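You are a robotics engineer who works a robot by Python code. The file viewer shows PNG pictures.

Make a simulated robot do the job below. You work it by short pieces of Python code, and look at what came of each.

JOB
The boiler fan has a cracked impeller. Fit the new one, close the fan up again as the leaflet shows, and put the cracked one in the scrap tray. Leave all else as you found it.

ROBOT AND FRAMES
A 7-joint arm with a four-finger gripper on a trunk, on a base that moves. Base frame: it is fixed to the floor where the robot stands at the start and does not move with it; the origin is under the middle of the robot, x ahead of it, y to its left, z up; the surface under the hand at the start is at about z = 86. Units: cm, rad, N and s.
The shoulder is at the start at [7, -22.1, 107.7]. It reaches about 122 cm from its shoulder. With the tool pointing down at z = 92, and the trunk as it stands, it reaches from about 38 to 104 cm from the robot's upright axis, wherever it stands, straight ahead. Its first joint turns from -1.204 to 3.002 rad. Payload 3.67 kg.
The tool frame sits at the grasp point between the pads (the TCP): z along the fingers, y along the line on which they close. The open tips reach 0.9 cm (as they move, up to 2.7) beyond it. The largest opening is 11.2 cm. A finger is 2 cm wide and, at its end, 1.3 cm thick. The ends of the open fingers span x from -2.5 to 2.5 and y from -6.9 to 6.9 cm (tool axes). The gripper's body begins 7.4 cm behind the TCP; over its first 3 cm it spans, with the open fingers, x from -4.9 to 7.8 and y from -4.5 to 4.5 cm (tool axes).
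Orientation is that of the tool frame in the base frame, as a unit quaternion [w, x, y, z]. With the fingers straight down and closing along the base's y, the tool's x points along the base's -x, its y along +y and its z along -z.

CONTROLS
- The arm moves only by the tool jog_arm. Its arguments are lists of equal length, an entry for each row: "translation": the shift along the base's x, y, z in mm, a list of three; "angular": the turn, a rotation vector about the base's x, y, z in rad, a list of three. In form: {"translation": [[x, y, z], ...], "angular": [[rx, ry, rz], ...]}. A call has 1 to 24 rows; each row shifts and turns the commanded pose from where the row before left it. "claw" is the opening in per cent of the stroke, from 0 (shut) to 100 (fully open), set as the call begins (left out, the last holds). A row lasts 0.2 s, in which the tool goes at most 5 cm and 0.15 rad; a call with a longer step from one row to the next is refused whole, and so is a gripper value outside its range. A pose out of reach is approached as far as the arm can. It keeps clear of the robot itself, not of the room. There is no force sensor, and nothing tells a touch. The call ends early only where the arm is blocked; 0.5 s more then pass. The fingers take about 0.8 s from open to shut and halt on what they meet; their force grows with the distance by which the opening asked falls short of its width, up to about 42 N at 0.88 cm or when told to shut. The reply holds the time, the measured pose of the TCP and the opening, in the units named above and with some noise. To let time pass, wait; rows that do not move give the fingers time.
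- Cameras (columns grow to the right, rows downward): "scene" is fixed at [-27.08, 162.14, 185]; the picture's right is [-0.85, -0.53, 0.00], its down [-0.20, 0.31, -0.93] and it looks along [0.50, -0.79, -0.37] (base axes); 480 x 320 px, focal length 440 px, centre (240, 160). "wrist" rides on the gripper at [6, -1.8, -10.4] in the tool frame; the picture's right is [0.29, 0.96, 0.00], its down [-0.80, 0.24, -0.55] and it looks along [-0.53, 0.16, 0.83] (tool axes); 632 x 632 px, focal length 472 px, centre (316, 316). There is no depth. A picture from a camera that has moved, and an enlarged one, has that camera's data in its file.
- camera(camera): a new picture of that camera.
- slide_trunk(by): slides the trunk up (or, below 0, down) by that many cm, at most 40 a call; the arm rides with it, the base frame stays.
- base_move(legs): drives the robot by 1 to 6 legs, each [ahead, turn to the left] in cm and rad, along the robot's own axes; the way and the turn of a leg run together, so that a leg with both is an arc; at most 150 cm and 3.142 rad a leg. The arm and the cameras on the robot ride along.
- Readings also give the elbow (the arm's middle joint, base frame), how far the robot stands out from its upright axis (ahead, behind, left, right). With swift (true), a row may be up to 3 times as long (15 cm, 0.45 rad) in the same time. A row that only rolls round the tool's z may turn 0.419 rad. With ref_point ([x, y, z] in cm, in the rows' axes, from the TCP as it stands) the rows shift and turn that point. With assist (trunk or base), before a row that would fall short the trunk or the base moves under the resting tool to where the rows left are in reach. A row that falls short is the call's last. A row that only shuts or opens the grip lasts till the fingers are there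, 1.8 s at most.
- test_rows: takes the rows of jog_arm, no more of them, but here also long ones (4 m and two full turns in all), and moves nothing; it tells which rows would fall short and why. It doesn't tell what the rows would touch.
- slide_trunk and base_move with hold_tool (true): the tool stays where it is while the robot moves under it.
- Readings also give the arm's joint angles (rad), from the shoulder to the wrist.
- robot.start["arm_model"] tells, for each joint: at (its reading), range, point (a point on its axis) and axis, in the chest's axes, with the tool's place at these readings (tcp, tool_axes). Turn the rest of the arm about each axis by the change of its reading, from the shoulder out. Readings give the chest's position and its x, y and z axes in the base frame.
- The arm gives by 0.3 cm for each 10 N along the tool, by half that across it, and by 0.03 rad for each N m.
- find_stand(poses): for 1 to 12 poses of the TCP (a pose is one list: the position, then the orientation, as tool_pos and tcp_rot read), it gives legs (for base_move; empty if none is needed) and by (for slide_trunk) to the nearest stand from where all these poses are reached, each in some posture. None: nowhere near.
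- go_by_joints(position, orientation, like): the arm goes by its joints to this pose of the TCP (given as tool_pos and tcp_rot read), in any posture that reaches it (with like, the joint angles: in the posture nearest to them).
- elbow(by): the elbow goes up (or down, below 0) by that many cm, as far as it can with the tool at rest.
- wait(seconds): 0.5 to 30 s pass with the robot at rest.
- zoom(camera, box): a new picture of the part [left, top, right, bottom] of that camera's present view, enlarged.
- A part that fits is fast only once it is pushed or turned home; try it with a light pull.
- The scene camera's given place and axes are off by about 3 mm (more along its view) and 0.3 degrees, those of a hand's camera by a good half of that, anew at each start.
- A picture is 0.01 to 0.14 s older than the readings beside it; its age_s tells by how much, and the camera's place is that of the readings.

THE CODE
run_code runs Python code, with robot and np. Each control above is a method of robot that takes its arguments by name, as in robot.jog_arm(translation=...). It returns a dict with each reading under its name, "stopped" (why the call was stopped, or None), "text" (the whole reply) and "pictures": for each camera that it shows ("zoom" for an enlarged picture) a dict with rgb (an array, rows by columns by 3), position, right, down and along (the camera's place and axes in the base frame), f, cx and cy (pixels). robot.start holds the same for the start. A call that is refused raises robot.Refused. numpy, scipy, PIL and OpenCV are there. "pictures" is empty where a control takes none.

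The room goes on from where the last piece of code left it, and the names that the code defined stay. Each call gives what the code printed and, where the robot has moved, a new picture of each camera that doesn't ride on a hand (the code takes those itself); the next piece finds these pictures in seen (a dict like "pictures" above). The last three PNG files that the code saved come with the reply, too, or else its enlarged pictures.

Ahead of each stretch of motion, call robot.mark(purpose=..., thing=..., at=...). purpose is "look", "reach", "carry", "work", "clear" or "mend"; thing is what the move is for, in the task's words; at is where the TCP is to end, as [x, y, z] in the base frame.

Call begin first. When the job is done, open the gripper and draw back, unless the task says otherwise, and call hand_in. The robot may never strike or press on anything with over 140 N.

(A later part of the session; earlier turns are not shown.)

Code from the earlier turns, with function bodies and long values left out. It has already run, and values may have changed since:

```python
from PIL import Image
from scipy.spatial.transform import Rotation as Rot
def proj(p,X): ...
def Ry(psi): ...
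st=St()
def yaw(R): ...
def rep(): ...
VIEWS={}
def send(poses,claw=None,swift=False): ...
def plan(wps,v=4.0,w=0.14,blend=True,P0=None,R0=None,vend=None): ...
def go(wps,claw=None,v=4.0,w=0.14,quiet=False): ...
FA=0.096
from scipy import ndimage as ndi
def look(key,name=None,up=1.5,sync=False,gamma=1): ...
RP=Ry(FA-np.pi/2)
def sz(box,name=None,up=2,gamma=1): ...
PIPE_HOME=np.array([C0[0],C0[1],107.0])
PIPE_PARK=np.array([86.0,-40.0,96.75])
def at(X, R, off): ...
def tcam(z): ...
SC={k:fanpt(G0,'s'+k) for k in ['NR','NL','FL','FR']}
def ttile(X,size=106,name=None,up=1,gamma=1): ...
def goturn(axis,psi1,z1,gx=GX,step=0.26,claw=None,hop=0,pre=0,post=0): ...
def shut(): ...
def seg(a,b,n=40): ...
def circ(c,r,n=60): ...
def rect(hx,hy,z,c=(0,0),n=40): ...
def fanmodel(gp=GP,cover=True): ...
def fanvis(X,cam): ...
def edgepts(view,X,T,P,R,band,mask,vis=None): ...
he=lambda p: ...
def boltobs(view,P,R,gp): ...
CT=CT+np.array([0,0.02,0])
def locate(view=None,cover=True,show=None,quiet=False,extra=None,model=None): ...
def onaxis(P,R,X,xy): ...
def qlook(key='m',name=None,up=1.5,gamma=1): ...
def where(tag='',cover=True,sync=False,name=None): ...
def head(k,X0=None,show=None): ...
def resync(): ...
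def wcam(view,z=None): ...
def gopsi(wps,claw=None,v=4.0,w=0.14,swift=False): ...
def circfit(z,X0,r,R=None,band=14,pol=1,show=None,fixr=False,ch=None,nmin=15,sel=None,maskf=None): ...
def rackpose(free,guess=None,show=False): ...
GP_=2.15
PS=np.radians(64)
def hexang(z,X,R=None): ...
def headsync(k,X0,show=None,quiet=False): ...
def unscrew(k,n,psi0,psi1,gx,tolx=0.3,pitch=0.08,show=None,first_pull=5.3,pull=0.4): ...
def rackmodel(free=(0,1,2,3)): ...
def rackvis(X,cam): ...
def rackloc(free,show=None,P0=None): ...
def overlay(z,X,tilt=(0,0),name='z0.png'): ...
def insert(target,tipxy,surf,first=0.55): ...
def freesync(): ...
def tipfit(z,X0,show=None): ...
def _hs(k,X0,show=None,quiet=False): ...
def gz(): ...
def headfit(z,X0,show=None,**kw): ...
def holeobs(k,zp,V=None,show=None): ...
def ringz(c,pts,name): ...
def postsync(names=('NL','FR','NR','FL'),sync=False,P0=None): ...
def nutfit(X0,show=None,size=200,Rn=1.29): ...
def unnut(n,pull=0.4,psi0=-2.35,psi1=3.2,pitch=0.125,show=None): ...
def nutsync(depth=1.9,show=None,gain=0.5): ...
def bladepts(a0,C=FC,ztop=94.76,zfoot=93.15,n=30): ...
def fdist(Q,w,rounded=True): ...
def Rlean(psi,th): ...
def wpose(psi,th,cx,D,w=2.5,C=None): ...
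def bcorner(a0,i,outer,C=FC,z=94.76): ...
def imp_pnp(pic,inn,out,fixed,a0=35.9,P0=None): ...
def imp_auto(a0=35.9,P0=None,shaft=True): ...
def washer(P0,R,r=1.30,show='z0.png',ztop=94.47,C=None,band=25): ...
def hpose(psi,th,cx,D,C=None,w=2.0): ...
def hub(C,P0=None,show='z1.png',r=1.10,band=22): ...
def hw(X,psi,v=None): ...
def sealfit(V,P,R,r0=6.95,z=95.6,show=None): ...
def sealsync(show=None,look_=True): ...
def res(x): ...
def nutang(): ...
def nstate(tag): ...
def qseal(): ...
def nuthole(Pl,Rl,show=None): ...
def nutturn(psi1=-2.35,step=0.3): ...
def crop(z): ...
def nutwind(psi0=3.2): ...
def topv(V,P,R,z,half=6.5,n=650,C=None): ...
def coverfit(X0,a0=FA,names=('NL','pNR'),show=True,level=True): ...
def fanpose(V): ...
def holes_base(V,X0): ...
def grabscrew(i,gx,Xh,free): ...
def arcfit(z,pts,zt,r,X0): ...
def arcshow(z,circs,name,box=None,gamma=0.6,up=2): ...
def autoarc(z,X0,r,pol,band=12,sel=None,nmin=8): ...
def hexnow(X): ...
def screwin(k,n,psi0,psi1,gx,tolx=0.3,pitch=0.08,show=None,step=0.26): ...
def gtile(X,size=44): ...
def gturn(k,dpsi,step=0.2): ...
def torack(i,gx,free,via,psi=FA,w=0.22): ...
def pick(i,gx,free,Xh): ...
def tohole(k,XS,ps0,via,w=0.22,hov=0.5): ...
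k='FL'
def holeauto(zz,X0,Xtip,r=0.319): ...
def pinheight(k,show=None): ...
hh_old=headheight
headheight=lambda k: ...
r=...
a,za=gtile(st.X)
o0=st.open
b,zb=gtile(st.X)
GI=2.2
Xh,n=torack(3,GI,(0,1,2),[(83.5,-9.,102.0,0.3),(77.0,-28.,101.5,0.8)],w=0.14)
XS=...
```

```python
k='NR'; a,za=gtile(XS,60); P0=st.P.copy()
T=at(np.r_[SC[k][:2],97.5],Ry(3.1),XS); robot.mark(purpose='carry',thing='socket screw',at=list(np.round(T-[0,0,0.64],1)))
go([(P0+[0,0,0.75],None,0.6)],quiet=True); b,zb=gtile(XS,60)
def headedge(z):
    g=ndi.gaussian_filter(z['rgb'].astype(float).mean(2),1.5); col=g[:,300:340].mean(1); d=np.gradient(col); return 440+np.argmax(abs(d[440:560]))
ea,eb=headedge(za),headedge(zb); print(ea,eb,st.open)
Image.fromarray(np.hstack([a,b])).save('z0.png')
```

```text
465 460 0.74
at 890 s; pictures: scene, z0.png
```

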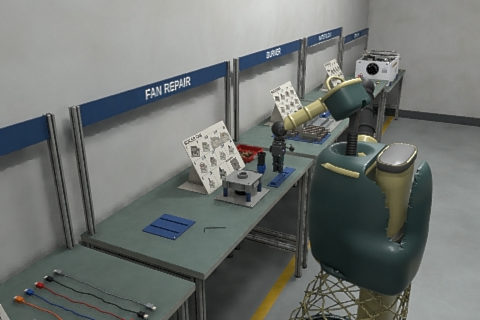

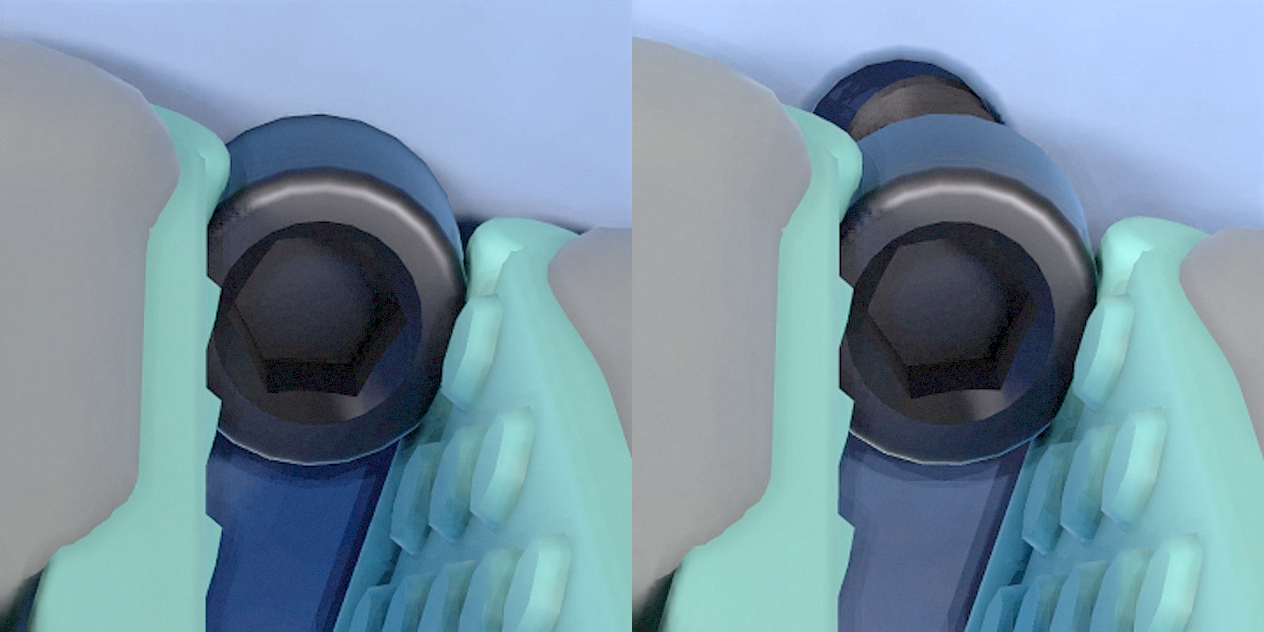

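```python
zz=tohole(k,XS,3.1,[(73.8,-34.5,97.8,0.22),(72.2,-25.,102.0,0.6),(71.3,-16.6,102.2,0.95)],hov=0.55)
```

```text
t 893.7 P [ 71.   -15.57 100.78] err [-0.211  0.082  0.2  ] rot err [ 0.    0.01 -0.01] open 0.74 q [ 2.417  0.801  0.958  2.262 -1.086 -1.285 -1.89 ] stopped None
hover    true [ 71.168 -15.704 100.462] off [-0.043 -0.052 -0.117] [-1. 10. -9.] read off [-0.211  0.082  0.2  ] open 0.74 chest z 107.71
hole by locate [ 2.197 -0.079  4.44 ] z read 100.78 100.55640531472706
at 894 s; pictures: scene, w.png, z1.png
```

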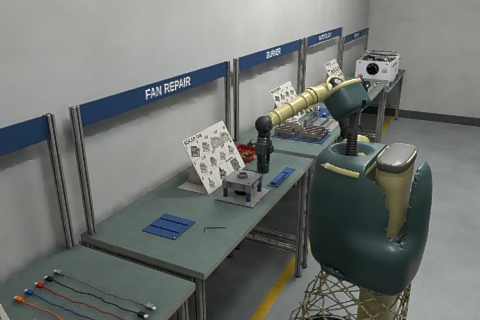

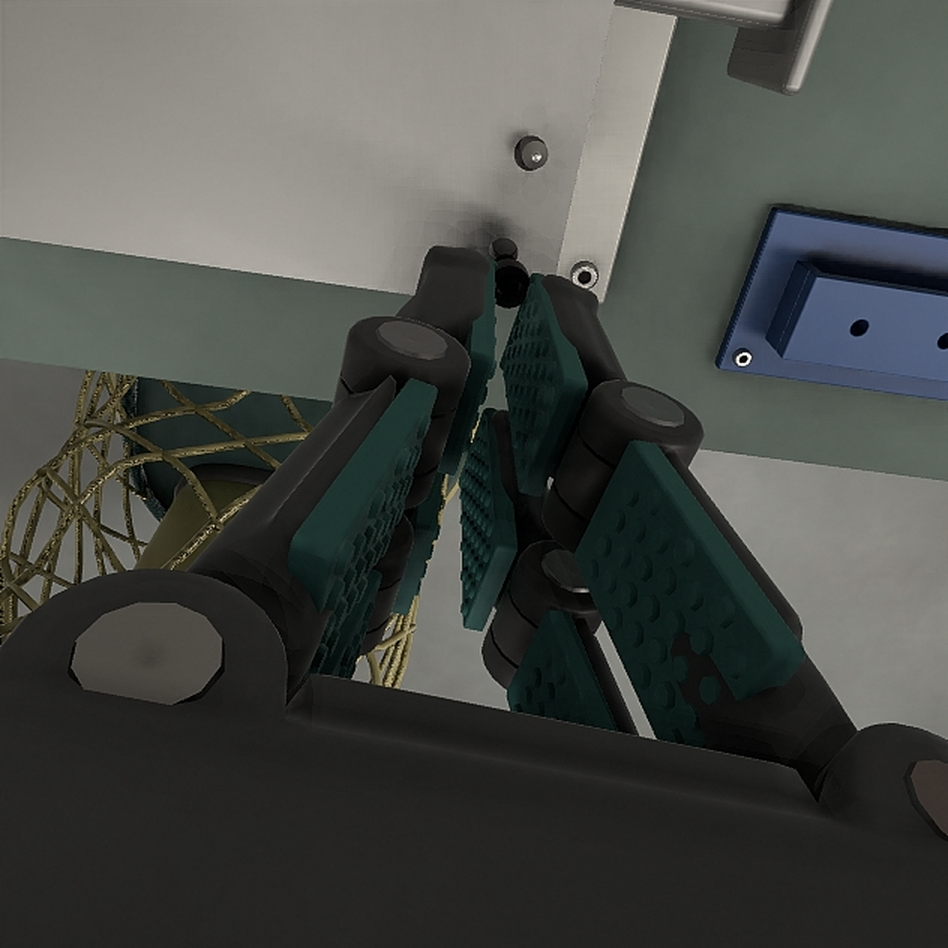

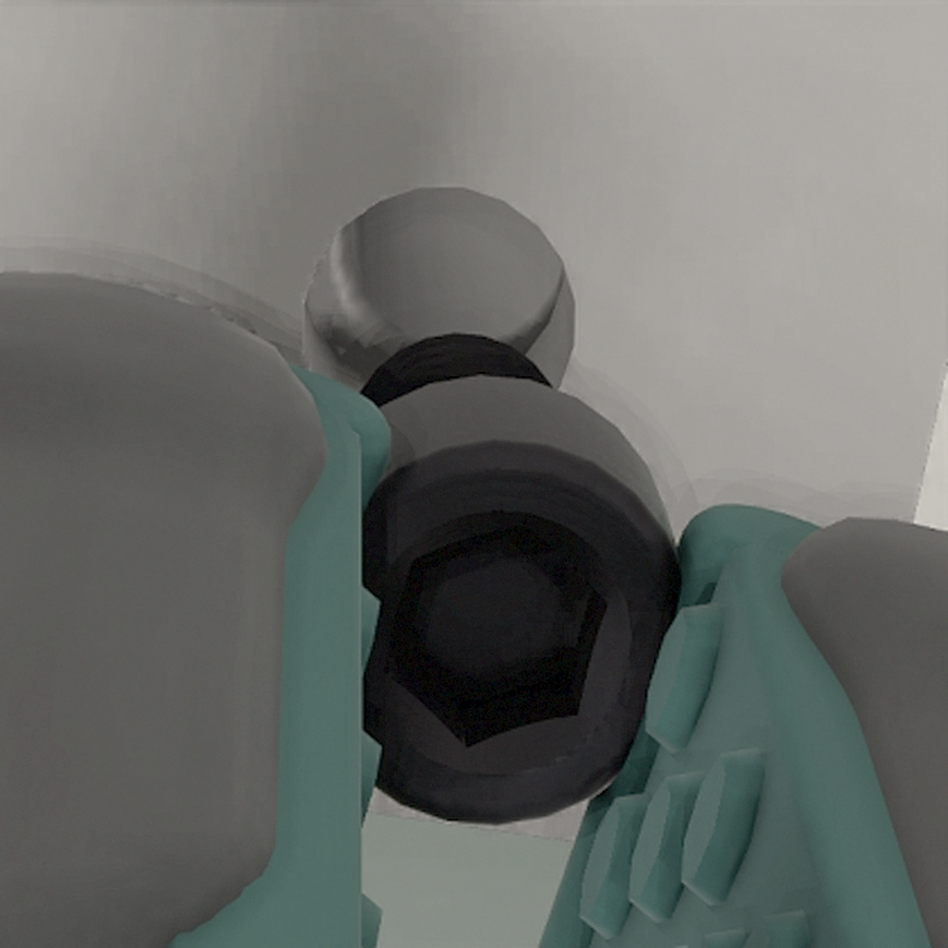

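```python
hp=[(302,345),(306,298),(335,238),(378,202),(420,188),(462,188),(505,204),(545,238),(572,295),(574,340),(558,386)]; sp=[(362,392),(385,362),(420,341),(460,333),(495,339),(525,356),(552,385)]
Xhole,e1=arcfit(zz,hp,4.62,0.319,[2.1,0]); Xtip,e2=arcfit(zz,sp,XS[2]+1.46,0.25,[2.1,0]); print(Xhole,e1,Xtip,e2)
e=st.Rt@(np.r_[Xhole[:2]-Xtip[:2],0]); e[2]=0; P0=st.P.copy()
if np.linalg.norm(e)<0.3:
    go([(P0+0.75*e+[0,0,-0.36],None,0.25)])
    qlook(); print(st.Pt)
    zz=ttile([XS[0],0,3.6],70,'z1.png',1.5,0.6)
```

```text
[ 2.129 -0.054  4.62 ] 0.006 [ 2.053 -0.005  3.99 ] 0.002
t 894.4 P [ 71.13 -15.37 100.42] err [-0.139  0.248  0.2  ] rot err [-0.002  0.01  -0.01 ] open 0.74 q [ 2.412  0.798  0.956  2.26  -1.089 -1.279 -1.888] stopped None
[ 71.239 -15.525 100.239]
at 894 s; pictures: scene, z1.png
```

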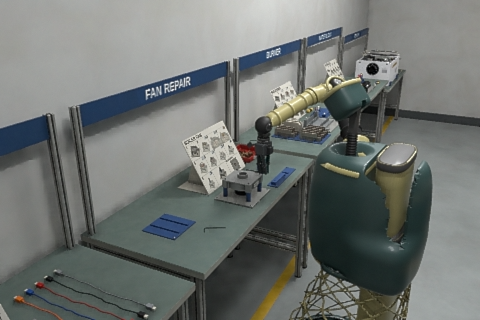

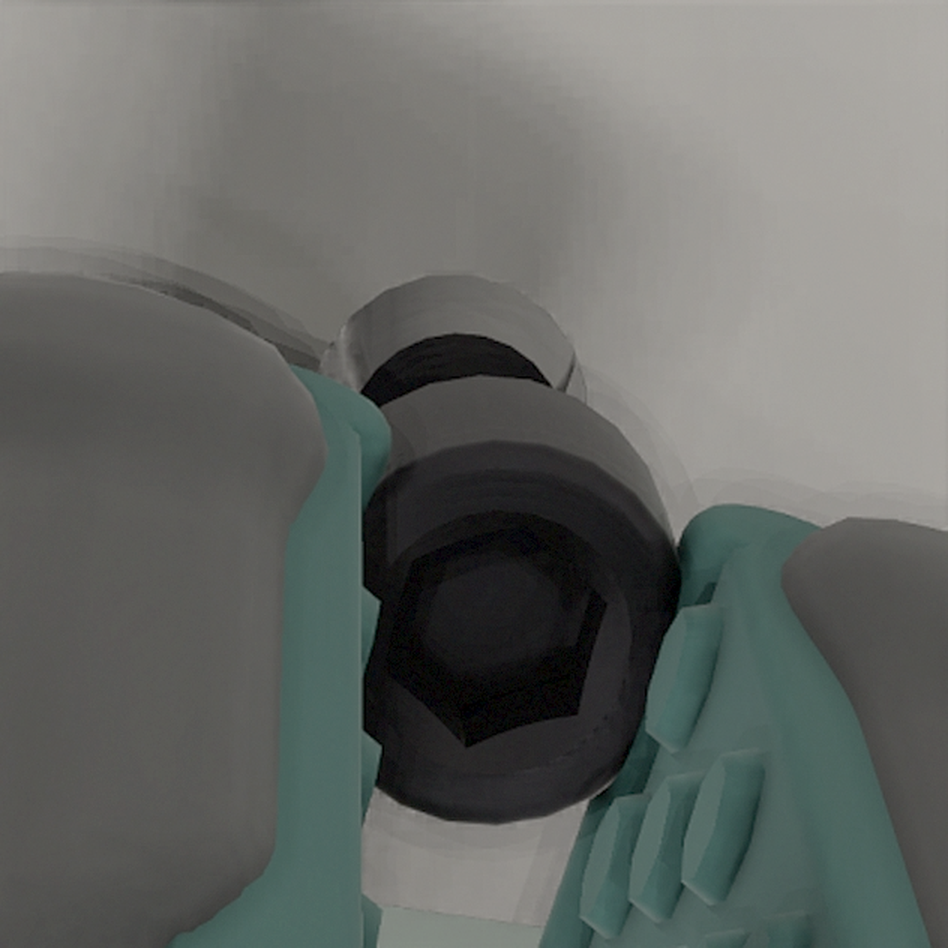

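```python
hp=[(322,360),(345,322),(385,290),(430,276),(475,276),(520,292),(556,322),(580,362),(587,402)]
Xhole,e1=arcfit(zz,hp,4.29,0.319,[2.1,0]); print(Xhole,e1,Xhole-Xtip)
e=st.Rt@(np.r_[Xhole[:2]-Xtip[:2],0]); e[2]=0; P0=st.P.copy()
if np.linalg.norm(e)<0.08:
    go([(P0+0.3*e+[0,0,-0.2],None,0.25),(P0+0.3*e+[0,0,-0.95],None,0.25)])
    qlook(); print(st.Pt,st.r['chest axes'][0])
    zz=ttile([XS[0],0,3.6],70,'z1.png',1,0.6)
```

```text
[ 2.032 -0.008  4.291] 0.003 [-0.021 -0.002  0.301]
t 895.9 P [ 71.15 -15.53  99.31] err [-0.113  0.087  0.04 ] rot err [-0.002  0.01  -0.01 ] open 0.74 q [ 2.405  0.796  0.946  2.267 -1.105 -1.265 -1.881] stopped None
[ 71.253 -15.51   99.324] [1.0, -0.0069, -0.0002]
at 896 s; pictures: scene, z1.png
```

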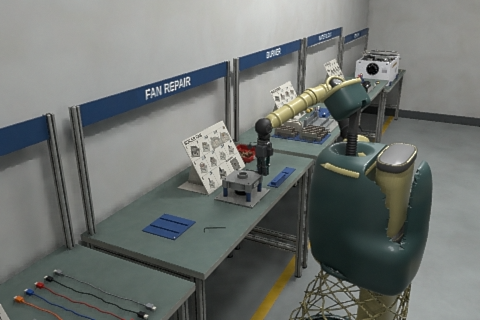

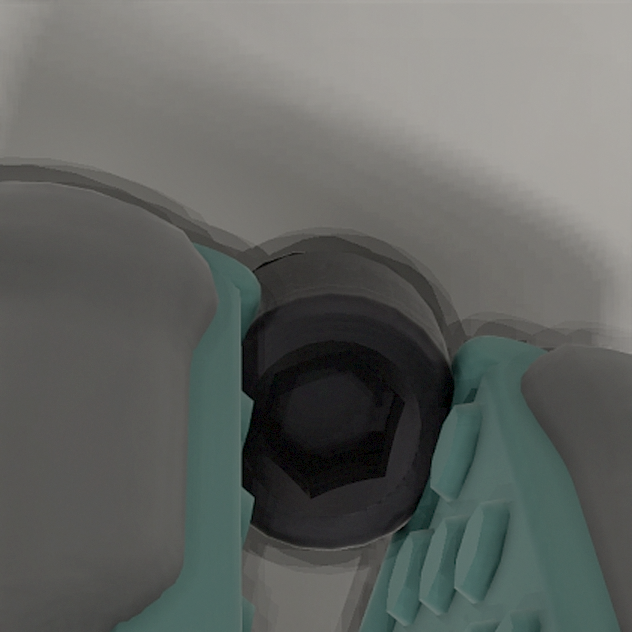

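```python
robot.mark(purpose='work',thing='socket screw',at=[72.4,-17.7,98.9])
h0=hexang(ttile(list(XS)),np.array([2.09,0,2.5])); print('hex',h0)
AX=st.P+st.R@np.array([2.08,0,0]); st.htop=96.84; st.turned=0; st.wind=0; st.nstroke=1
r=goturn(AX,2.06,st.P[2]-0.04,gx=2.08,step=0.22); st.turned+=3.1-2.06; st.htop-=0.015
qlook(); print(st.open,st.Pm,st.Pt,st.P,'hex',hexang(ttile(list(XS)),np.array([2.09,0,2.5])))
P0=st.P.copy(); T=np.r_[at(SC[k],Ry(PS),[-GP_,0,0])[:2],gz()+0.03]
ps=[(st.P,st.R)]*2+plan([(P0+[0,0,1.0],Ry(2.06),0.8),(T+[0,0,1.3],Ry(PS),1.5),(T+[0,0,1.0],Ry(PS),0.6)],w=0.14)
send(ps,16); st.psi=PS; rep()
ok=headsync(k,[-GP_,0,st.P[2]-st.htop],'z0.png'); print(ok,st.X,st.Pt,st.Pm)
Image.fromarray(st.view['rgb']).resize((948,948),Image.LANCZOS).save('w.png')
```

```text
hex (np.float64(1.7), np.float64(0.73))
0.74 [ 72.24 -13.74  99.46] [ 72.22  -13.834  99.41 ] [ 72.364 -13.868  99.23 ] hex (np.float64(1.3), np.float64(0.64))
t 900.5 P [ 72.23 -17.59 100.09] err [-0.147  0.082  0.115] rot err [ 0.01   0.004 -0.007] open 1.84 q [ 2.672  0.642  0.606  2.25  -0.93  -1.04  -0.113] stopped None
   head [-2.204 -0.07   3.245] 73 off cmd [-0.095 -0.036  0.081] off read [ 0.052 -0.118 -0.034] t 900.5 
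   hex 59.1 0.58
True [-2.204 -0.07   3.245] [ 72.159 -17.602  99.928] [ 72.23 -17.59 100.09]
at 901 s; pictures: scene, z0.png, w.png
```

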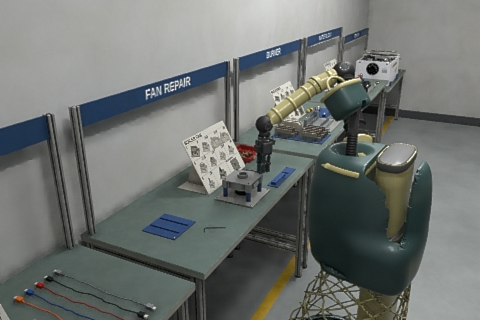

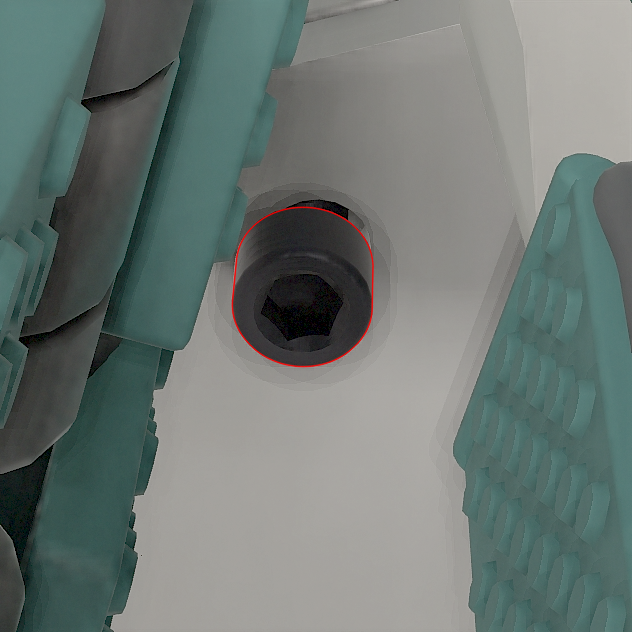

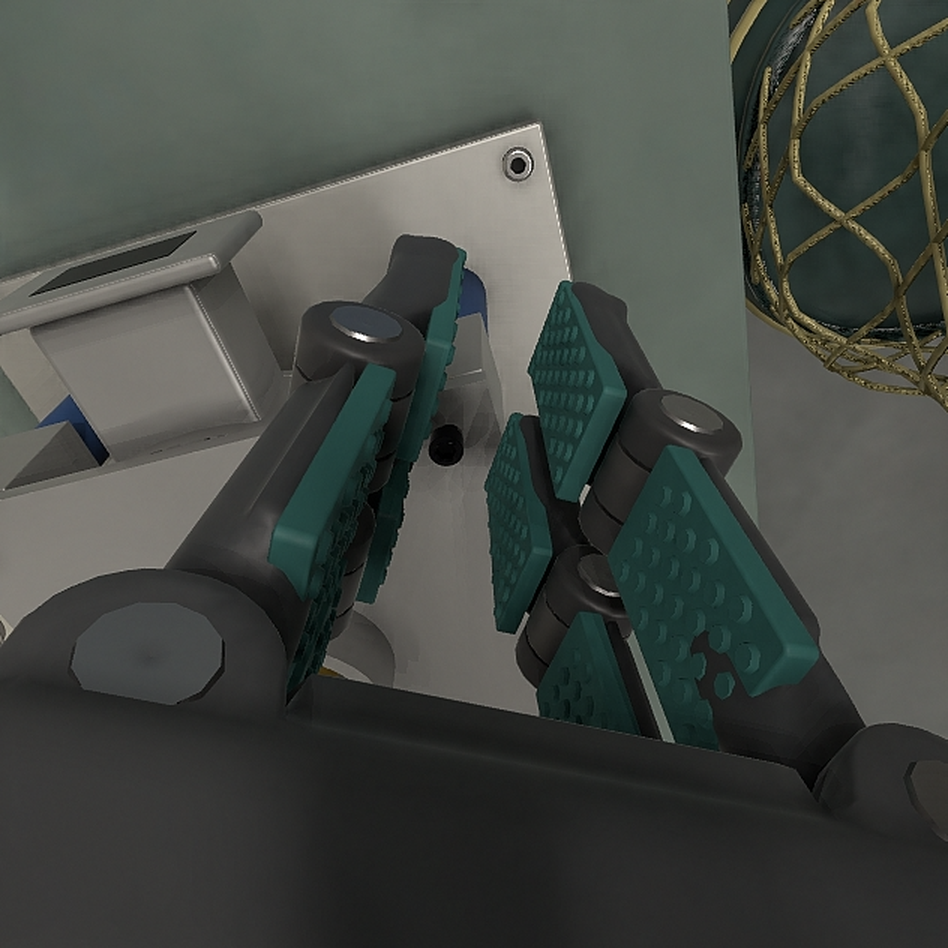

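```python
def headheight(k):
    try: return pinheight(k) if k=='FL' else hh_old(k)
    except Exception: return None
go([(np.r_[at(SC[k],Ry(PS),[-GP_,0,0])[:2],gz()+0.03],Ry(PS),0.6)],quiet=True)
headsync(k,[-GP_,0,2.15]); print(headheight(k)); st.net=62
for i in range(4):
    r=screwin(k,1,PS,-PS,-GP_,tolx=0.2,show='z0.png',step=0.22)
    if r!='more': break
    st.net+=128-st.slip
    if abs(st.slip)>20: break
print(r,st.net)
```

```text
head [-2.155 -0.019  2.195] 72 off cmd [-0.02  -0.004  0.038] off read [ 0.018 -0.156 -0.047] t 901.6 
   hex 59.3 0.53
(np.float64(0.77), array([ 0.068, -0.016]))
stroke 2 turns 0.52 open 0.82 0.82 X [-2.24   0.005  2.14 ] hex (np.float64(50.7), np.float64(0.57)) slip -0.6 h None model 0.8 lean -0.0002 t 907.7
stroke 3 turns 0.88 open 0.79 0.79 X [-2.102 -0.004  2.214] hex (np.float64(46.6), np.float64(0.58)) slip 3.9 h None model 0.77 lean 0.0 t 914.1
stroke 4 turns 1.23 open 0.8 0.8 X [-2.147  0.117  2.24 ] hex (np.float64(44.3), np.float64(0.56)) slip 5.7 h None model 0.74 lean 0.0 t 920.3
stroke 5 turns 1.59 open 0.79 0.79 X [-2.211 -0.069  2.22 ] hex (np.float64(40.3), np.float64(0.54)) slip 4.0 h None model 0.71 lean -0.0002 t 926.5
more 561.0
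at 927 s; pictures: scene, z0.png
```

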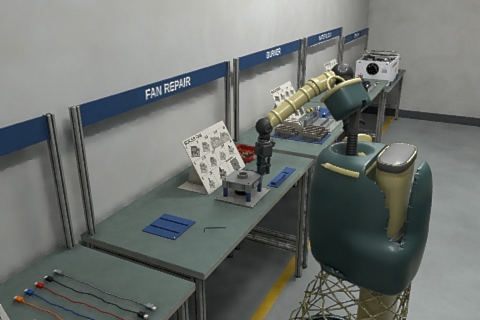

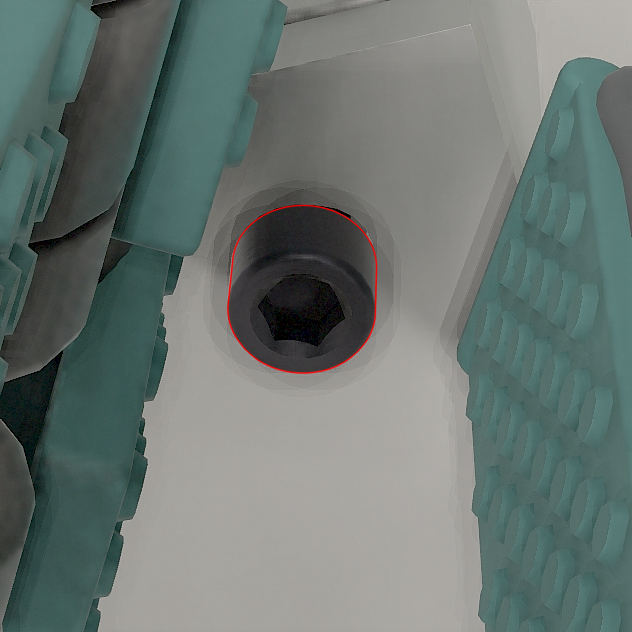

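```python
for i in range(8):
    r=screwin(k,1,PS,-PS,-GP_,tolx=0.2,show='z0.png',step=0.22)
    if r!='more': break
    st.net+=128-st.slip
    if abs(st.slip)>20 or st.net>1400: break
print(r,st.net)
```

```text
stroke 6 turns 1.94 open 0.84 0.79 X [-2.175 -0.075  2.256] hex (np.float64(36.4), np.float64(0.54)) slip 4.1 h None model 0.68 lean -0.0002 t 932.8
stroke 7 turns 2.3 open 0.85 0.85 X [-2.165  0.084  2.306] hex (np.float64(30.3), np.float64(0.6)) slip 1.9 h (np.float64(0.586), array([ 0.069, -0.016])) model 0.65 lean -0.0001 t 939.0
stroke 8 turns 2.65 open 0.86 0.86 X [-2.121 -0.044  2.338] hex (np.float64(19.6), np.float64(0.64)) slip -2.7 h None model 0.63 lean -0.0003 t 945.5
stroke 9 turns 3.01 open 0.81 0.81 X [-2.094  0.031  2.395] hex (np.float64(13.2), np.float64(0.62)) slip 1.6 h (np.float64(0.551), array([ 0.073, -0.016])) model 0.6 lean 0.0 t 951.8
stroke 10 turns 3.37 open 0.71 0.71 X [-2.188 -0.021  2.427] hex (np.float64(59.3), np.float64(0.53)) slip -5.9 h (np.float64(0.515), array([ 0.065, -0.015])) model 0.57 lean -0.0001 t 957.9
stroke 11 turns 3.72 open 0.72 0.72 X [-2.206  0.038  2.438] hex (np.float64(55.3), np.float64(0.61)) slip 4.0 h (np.float64(0.502), array([ 0.07 , -0.017])) model 0.54 lean -0.0002 t 964.2
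stroke 12 turns 4.08 open 0.72 0.72 X [-2.22  -0.019  2.45 ] hex (np.float64(57.3), np.float64(0.55)) slip 10.0 h None model 0.51 lean 0.0002 t 970.2
more 1444.0
at 970 s; pictures: scene, z0.png
```

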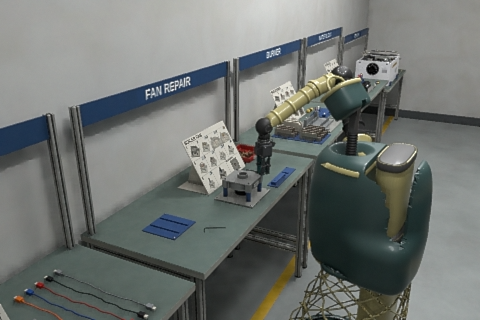

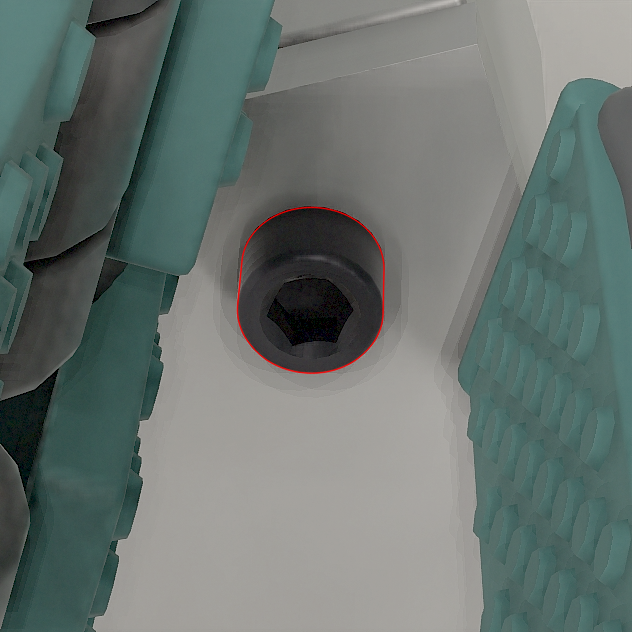

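```python
h0=st.hex[0]; st.gx=st.X[0]; shut(); o0=st.open
gturn(k,1.31,0.2); o1=st.open
send([(st.P,st.R)],16)
ok=headsync(k,[-GP_,0,2.42],'z0.png'); print(o0,o1,'turned by',round((h0-st.hex[0])%60,1),'(free would be 15)')
```

```text
head [-2.266 -0.228  2.436] 74 off cmd [0.019 0.244 0.083] off read [ 0.11  -0.21  -0.057] t 973.7 
   hex 13.0 0.57
0.78 0.86 turned by 44.3 (free would be 15)
at 974 s; pictures: scene, z0.png
```

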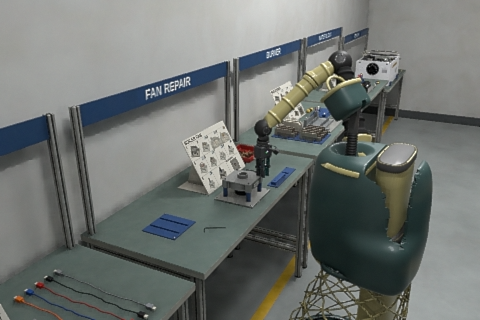

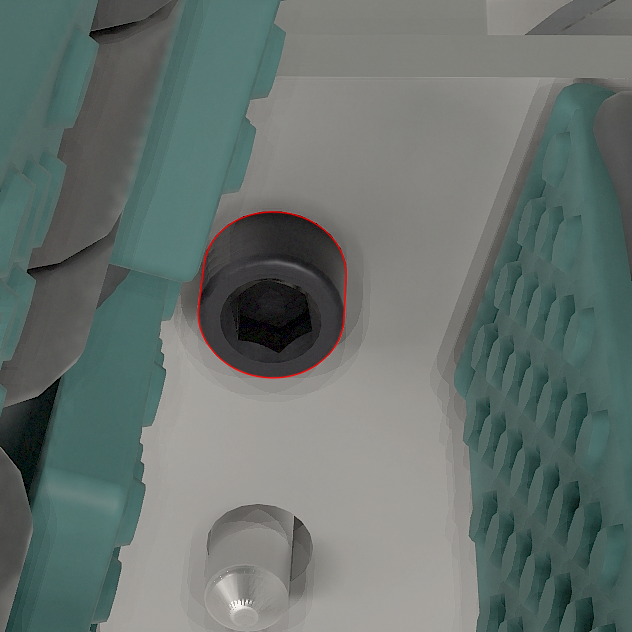

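```python
for k_ in ('p0','p0b','p1','p1b','p2','p3','p4','p5'): V=VIEWS[k_]; print(k_,np.round(V['P'],2) if 'P' in V else None,V.get('Pl'),round(yaw(V['R']),3) if 'R' in V else None,V.get('open'))
ims=[VIEWS[k_]['rgb'] for k_ in ('p1','p2','p4','p5')]
Image.fromarray(np.vstack([np.hstack(ims[:2]),np.hstack(ims[2:])])).save('z1.png')
sz([222,140,282,200],'s.png',2.5)
print(PIPE_PARK,PIPE_HOME,yaw(RP),st.psi)
```

```text
p0 [ 79.1   -8.34 114.89] [ 79.065  -8.459 114.838] -1.477 8.4
p0b [ 79.1   -8.34 114.89] None -1.477 8.4
p1 [ 78.97  -9.02 107.  ] None -1.476 7.01
p1b [ 78.96  -9.   107.  ] [ 79.052  -8.899 107.011] -1.476 7.01
p2 [ 78.85  -8.86 107.1 ] None -1.475 4.83
p3 [ 79.13  -8.93 110.96] [ 79.258  -9.011 110.934] -1.476 4.83
p4 [ 85.96 -40.13  96.92] None -1.474 4.83
p5 [ 85.76 -40.05 102.6 ] None -1.476 6.93
[ 86.   -40.    96.75] [ 79.185  -8.679 107.   ] -1.4747963267948965 -0.19298927872362914
at 974 s; pictures: z1.png, s.png
```

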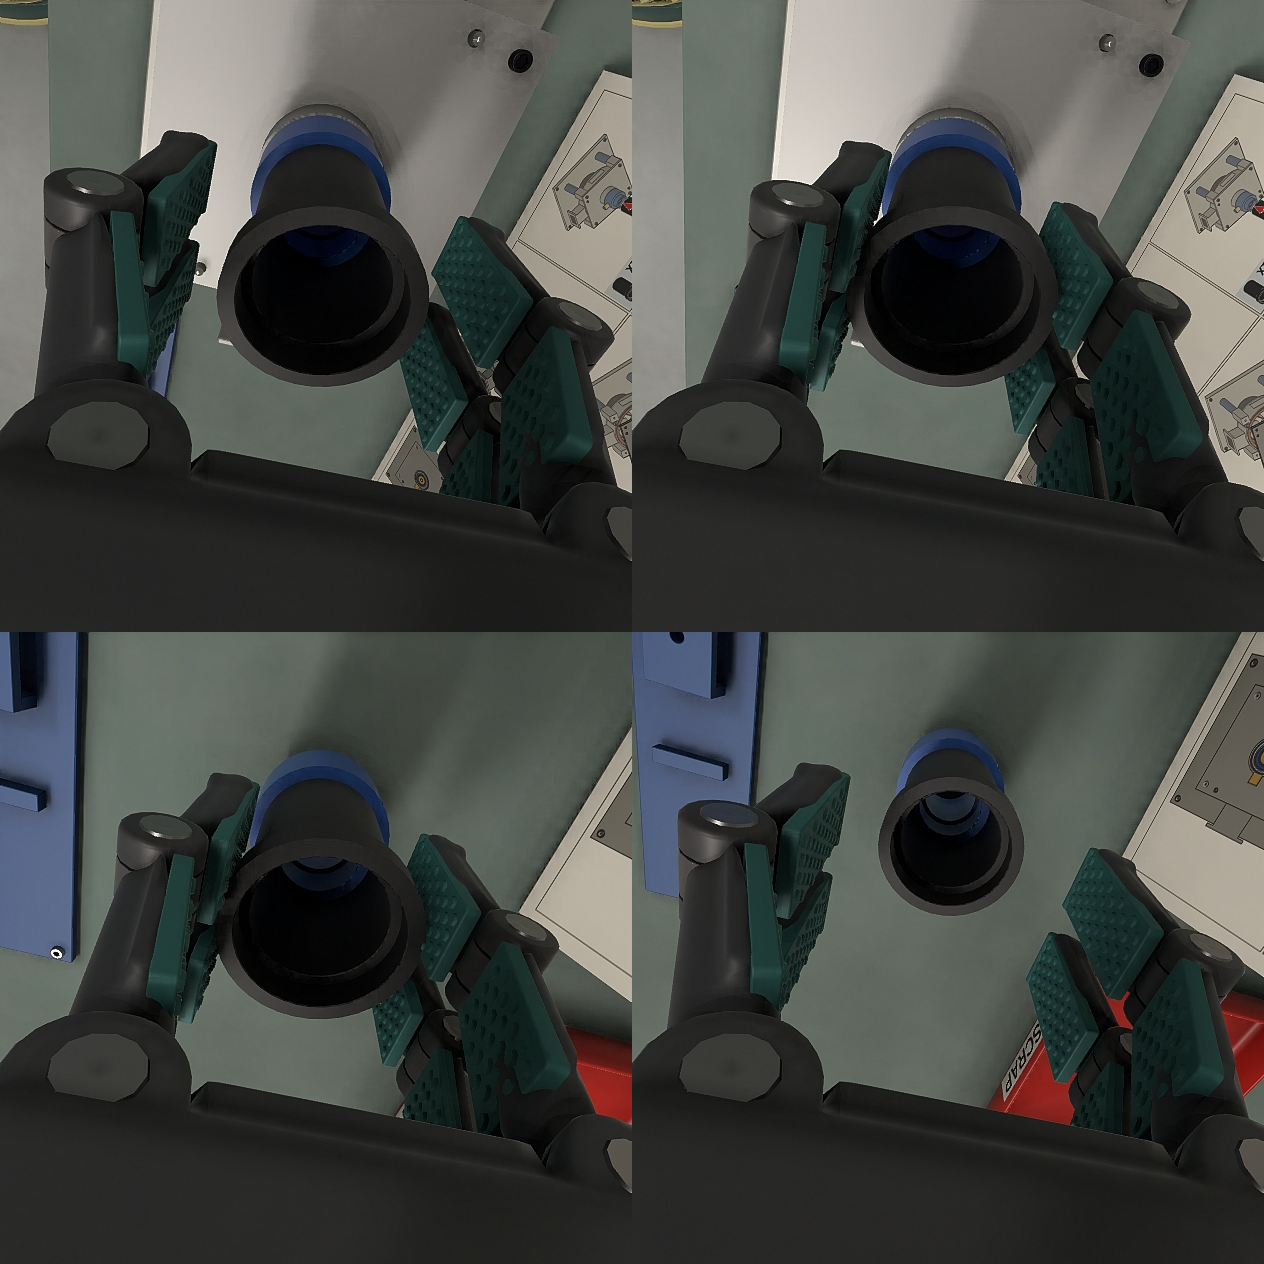

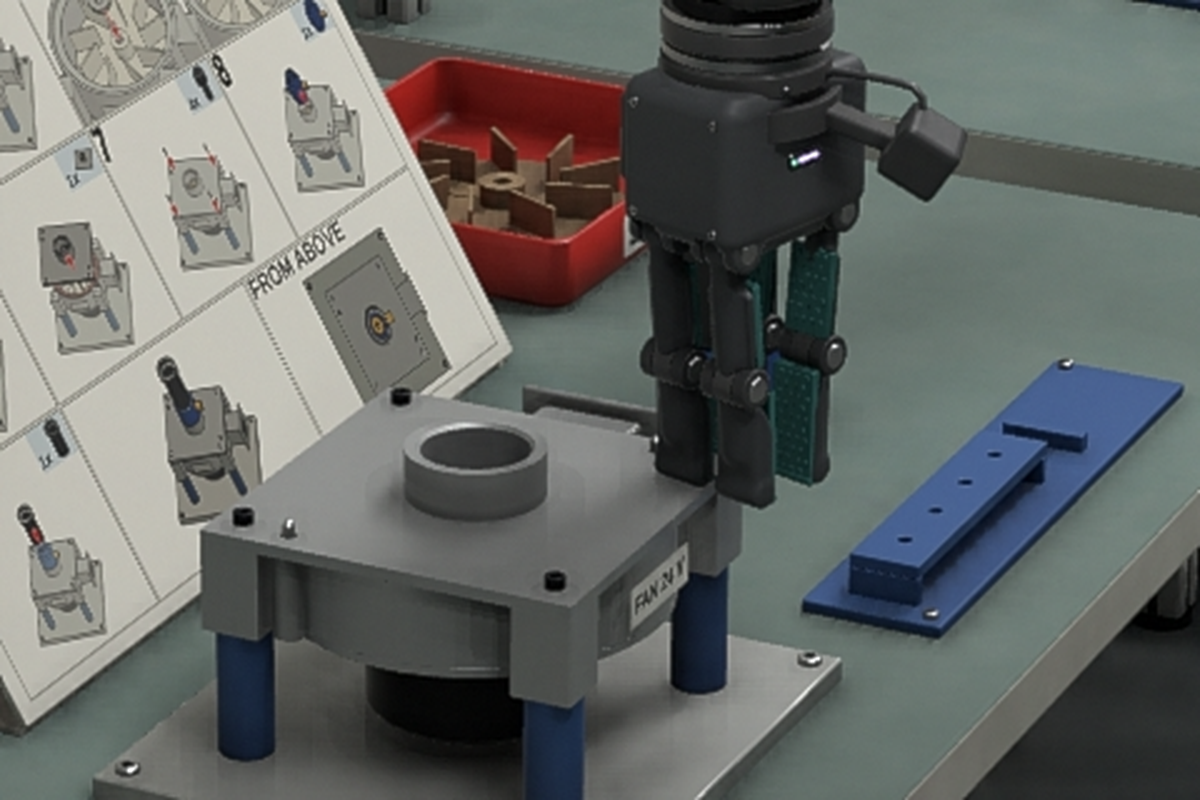

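```python
robot.mark(purpose='clear',thing='socket screw',at=list(np.round(st.P+[0,0,2],1)))
P0=st.P.copy(); send(plan([(P0+[0,0,2.0],st.R,1.3)]))
qlook('afterNR'); st.P=0.5*(st.P+0.5*(st.Pm+st.Pt))
PSP=FA-np.pi/2
robot.mark(purpose='reach',thing='pipe and venturi',at=[85.95,-40.05,96.85])
gopsi([(np.array([74.,-21.,103.0]),-0.45,3.0),(np.array([84.8,-37.5,103.0]),PSP+0.05,3.5),(np.array([85.95,-40.05,101.0]),PSP,1.5)],claw=62); rep()
look('q0','w.png',1.5)
V=VIEWS['p4']; X4,r4,n4=circfit(V,np.array([0,0,-0.6]),2.55,R=V['R'],pol=0,band=8,sel=lambda nn:nn[1]>0.0,show='z0.png'); print('in hand then',X4,r4,n4)
V=VIEWS['q0']; X0=np.array([0,0,3.6]); zz=ttile(X0,220); Xq,rq,nq=circfit(zz,X0,r4,pol=1,band=25,sel=lambda nn:nn[1]>-0.6,show='z1.png'); print(Xq,rq,nq,CT+(Xq-CT)*r4/rq)
```

```text
t 977.5 P [ 86.03 -39.96 101.07] err [0.08 0.09 0.07] rot err [ 0.    -0.003 -0.001] open 6.86 q [ 2.749  0.463  0.028  1.866 -0.555 -0.93   1.663] stopped None
true [ 86.013 -39.975 100.956] off cmd [ 0.063  0.075 -0.044] [ 0.8 -0.4 -1.3] mrad
in hand then [ 0.123  0.025 -0.6  ] 2.626829034484605 30
[0.051 0.042 3.6  ] 2.581110460093601 60 [-0.057  0.076  3.85 ]
at 978 s; pictures: scene, w.png, z0.png, z1.png
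```

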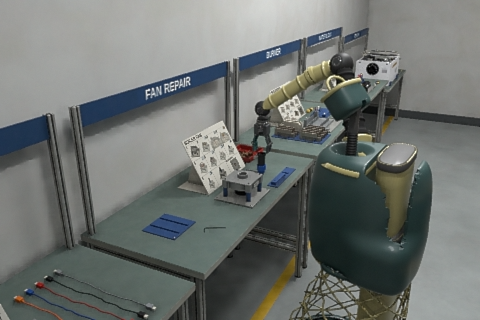

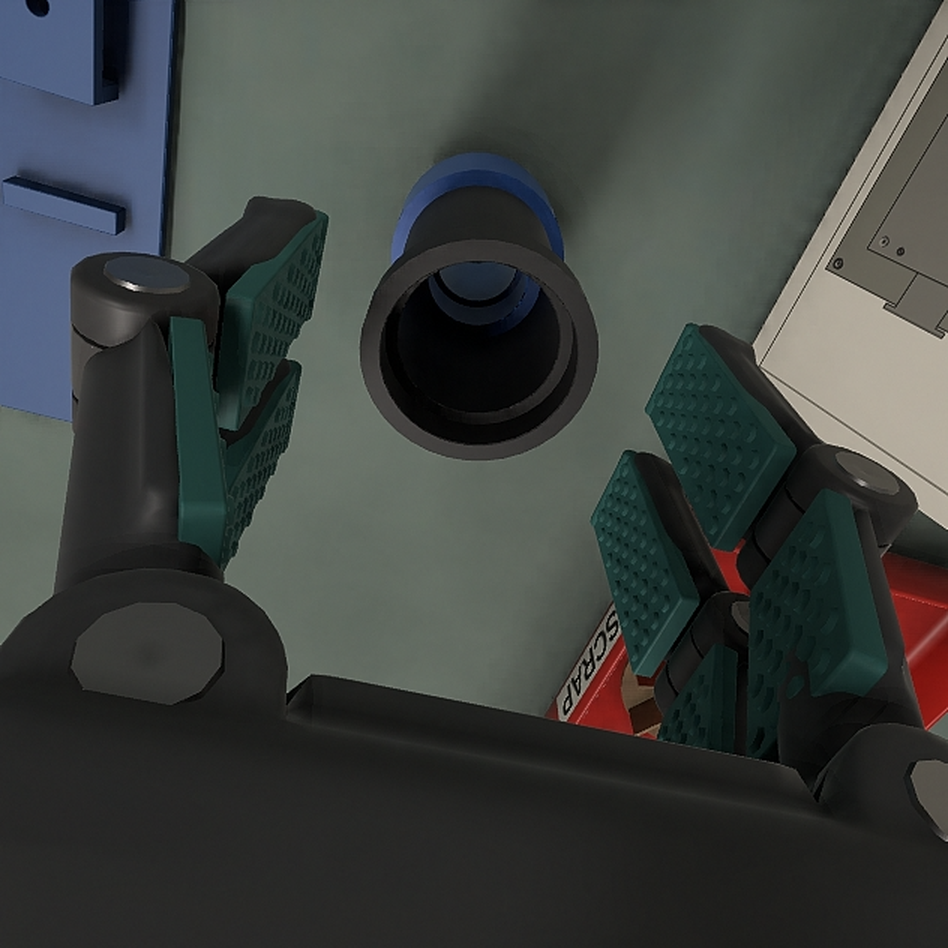

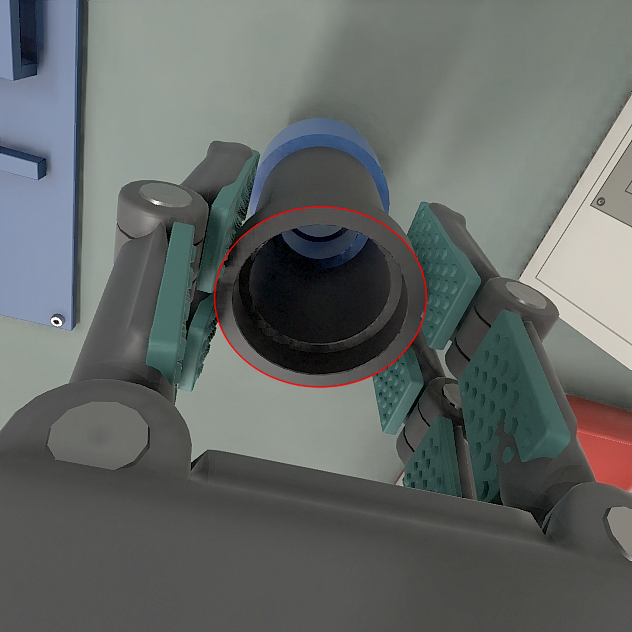

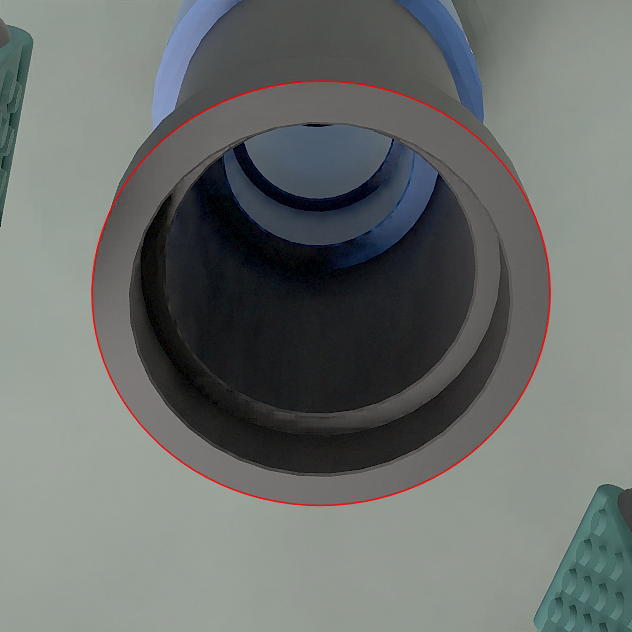

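```python
d=st.Rt@np.array([0.0,0.05,4.25]); P0=st.P.copy()
go([(P0+d*[1,1,0.65],None,1.4),(P0+d,None,0.7)],claw=58)
qlook('q1'); V=st.view; print(circfit(V,np.array([0,0,-0.6]),2.6,R=V['R'],pol=0,band=8,sel=lambda nn:nn[1]>0.0),st.Pt)
shut(); print(st.open)
qlook('q2'); V=st.view; print(circfit(V,np.array([0,0,-0.6]),2.6,R=V['R'],pol=0,band=8,sel=lambda nn:nn[1]>0.0))
Image.fromarray(np.hstack([VIEWS['p4']['rgb'],V['rgb']])).save('w.png')
```

```text
t 979.2 P [ 85.99 -40.09  96.7 ] err [-0.011 -0.048 -0.05 ] rot err [ 0.    -0.003 -0.001] open 6.46 q [ 2.695  0.454  0.01   1.89  -0.564 -0.848  1.667] stopped None
(array([ 0.032,  0.021, -0.6  ]), np.float64(2.6025792344940393), 36) [ 85.985 -40.069  96.639]
4.84
(array([ 0.009,  0.01 , -0.6  ]), np.float64(2.604045043062348), 31)
at 980 s; pictures: scene, w.png
```

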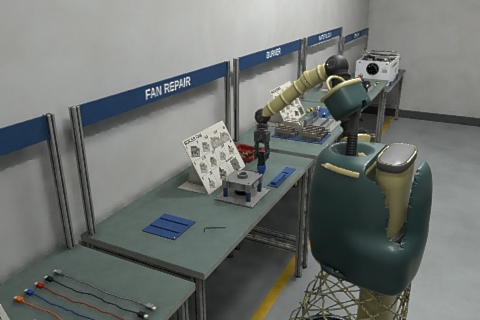

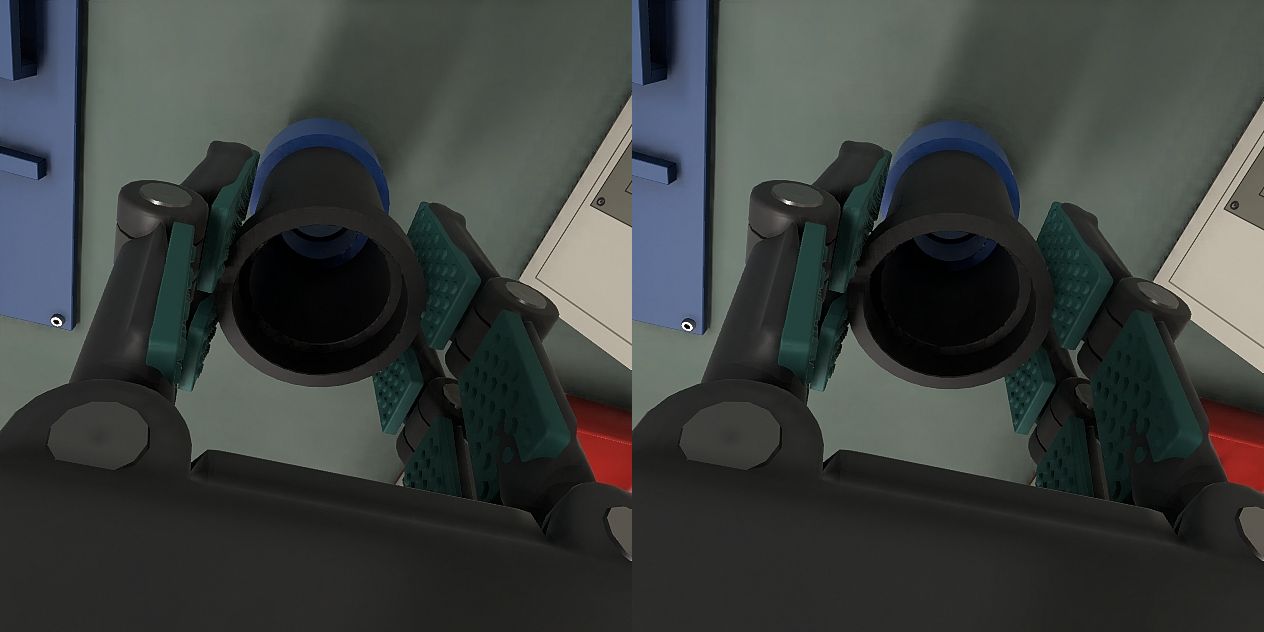

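```python
robot.mark(purpose='carry',thing='pipe and venturi',at=[79.07,-8.75,107.1])
P0=st.P.copy()
go([(P0+[0,0,3.0],None,1.5),(np.array([84.6,-33.5,108.0]),None,3.5),(np.array([82.3,-23.,111.2]),None,3.5),(np.array([79.4,-10.2,111.2]),None,3.5),(np.array([79.07,-8.75,110.3]),None,1.2),(np.array([79.07,-8.75,109.3]),None,0.7)])
where('hover',name='w.png'); VIEWS['q3']=st.view
V=st.view; print(circfit(V,np.array([0,0,-0.6]),2.6,R=V['R'],pol=0,band=8,sel=lambda nn:nn[1]>0.0))
zs=sz([228,150,258,190],'s.png',2)
```

```text
t 983.6 P [ 79.11  -8.79 109.33] err [ 0.04 -0.04  0.03] rot err [-0.003 -0.003 -0.001] open 4.84 q [ 2.861  0.126  0.391  1.988 -0.272 -0.951  1.979] stopped None
hover    true [ 79.19   -8.86  109.235] off [ 0.12  -0.11  -0.065] [-1. -1. -2.] read off [ 0.04 -0.04  0.03] open 4.84 chest z 107.63
(array([-0.009,  0.019, -0.6  ]), np.float64(2.5986520566580196), 31)
at 984 s; pictures: scene, w.png, s.png
```

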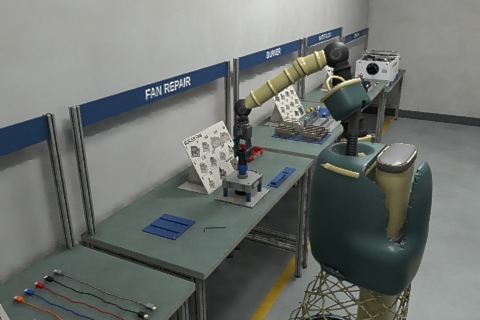

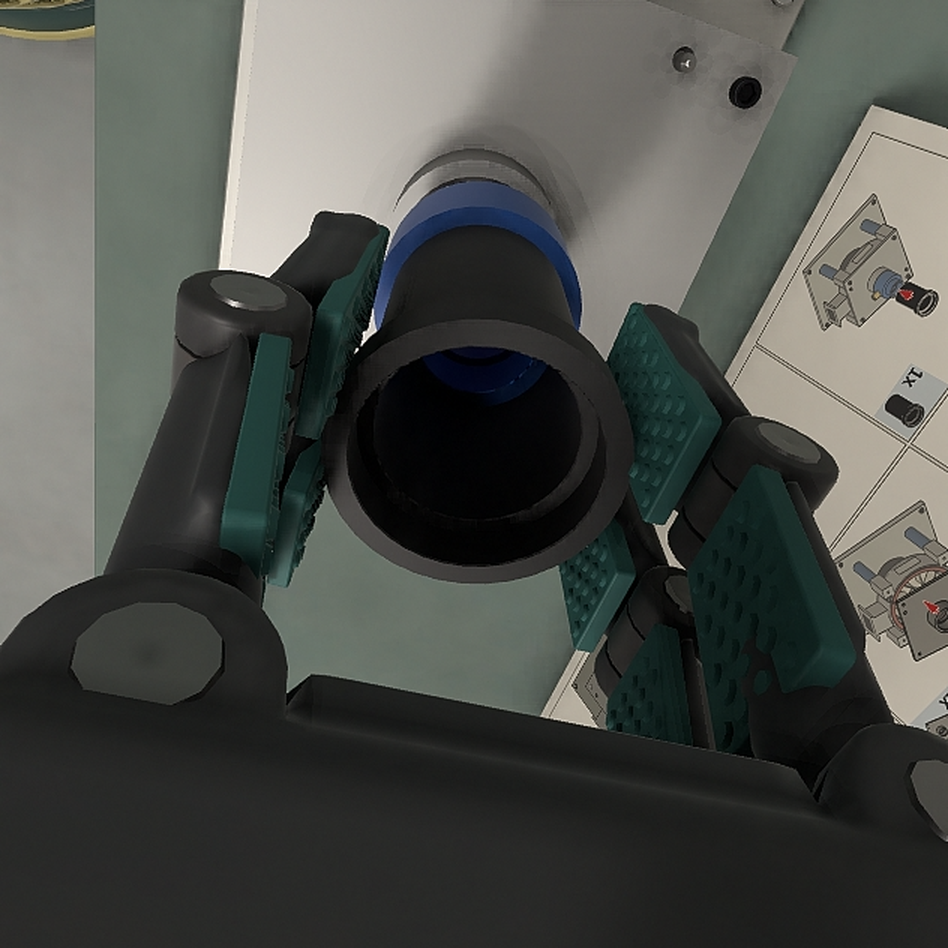

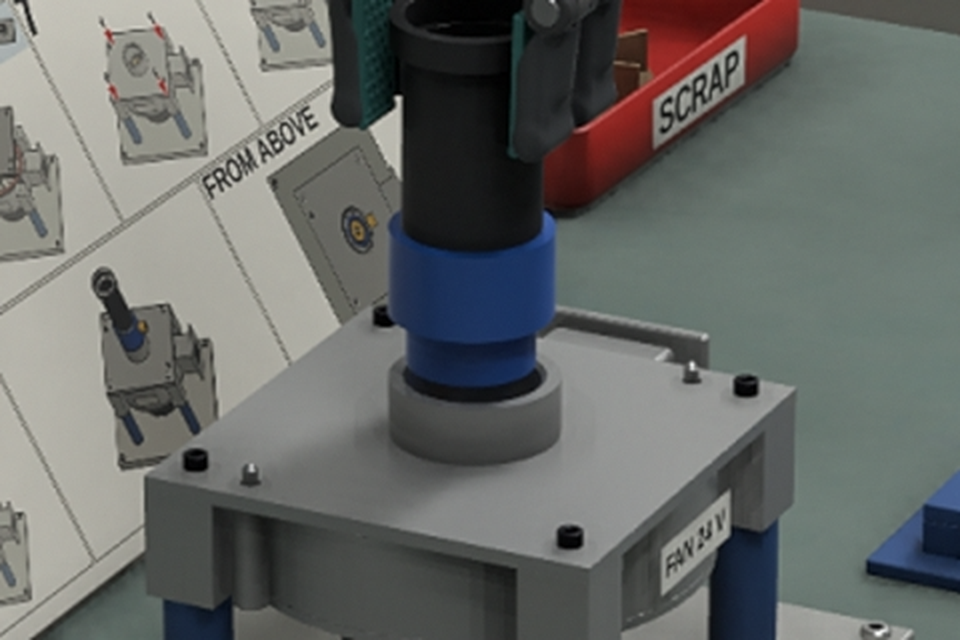

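```python
zz=ttile([1.2,0,10.0],150,'z1.png',1.5,0.7)
V=VIEWS['p2']; u,v=proj(tcam(V),np.array([1.2,0,10.0])); Image.fromarray((255*(V['rgb'][int(v)-75:int(v)+75,int(u)-75:int(u)+75]/255.)**0.7).astype(np.uint8)).resize((948,948),Image.LANCZOS).save('z2.png')
```

```text
at 984 s; pictures: z1.png, z2.png
```

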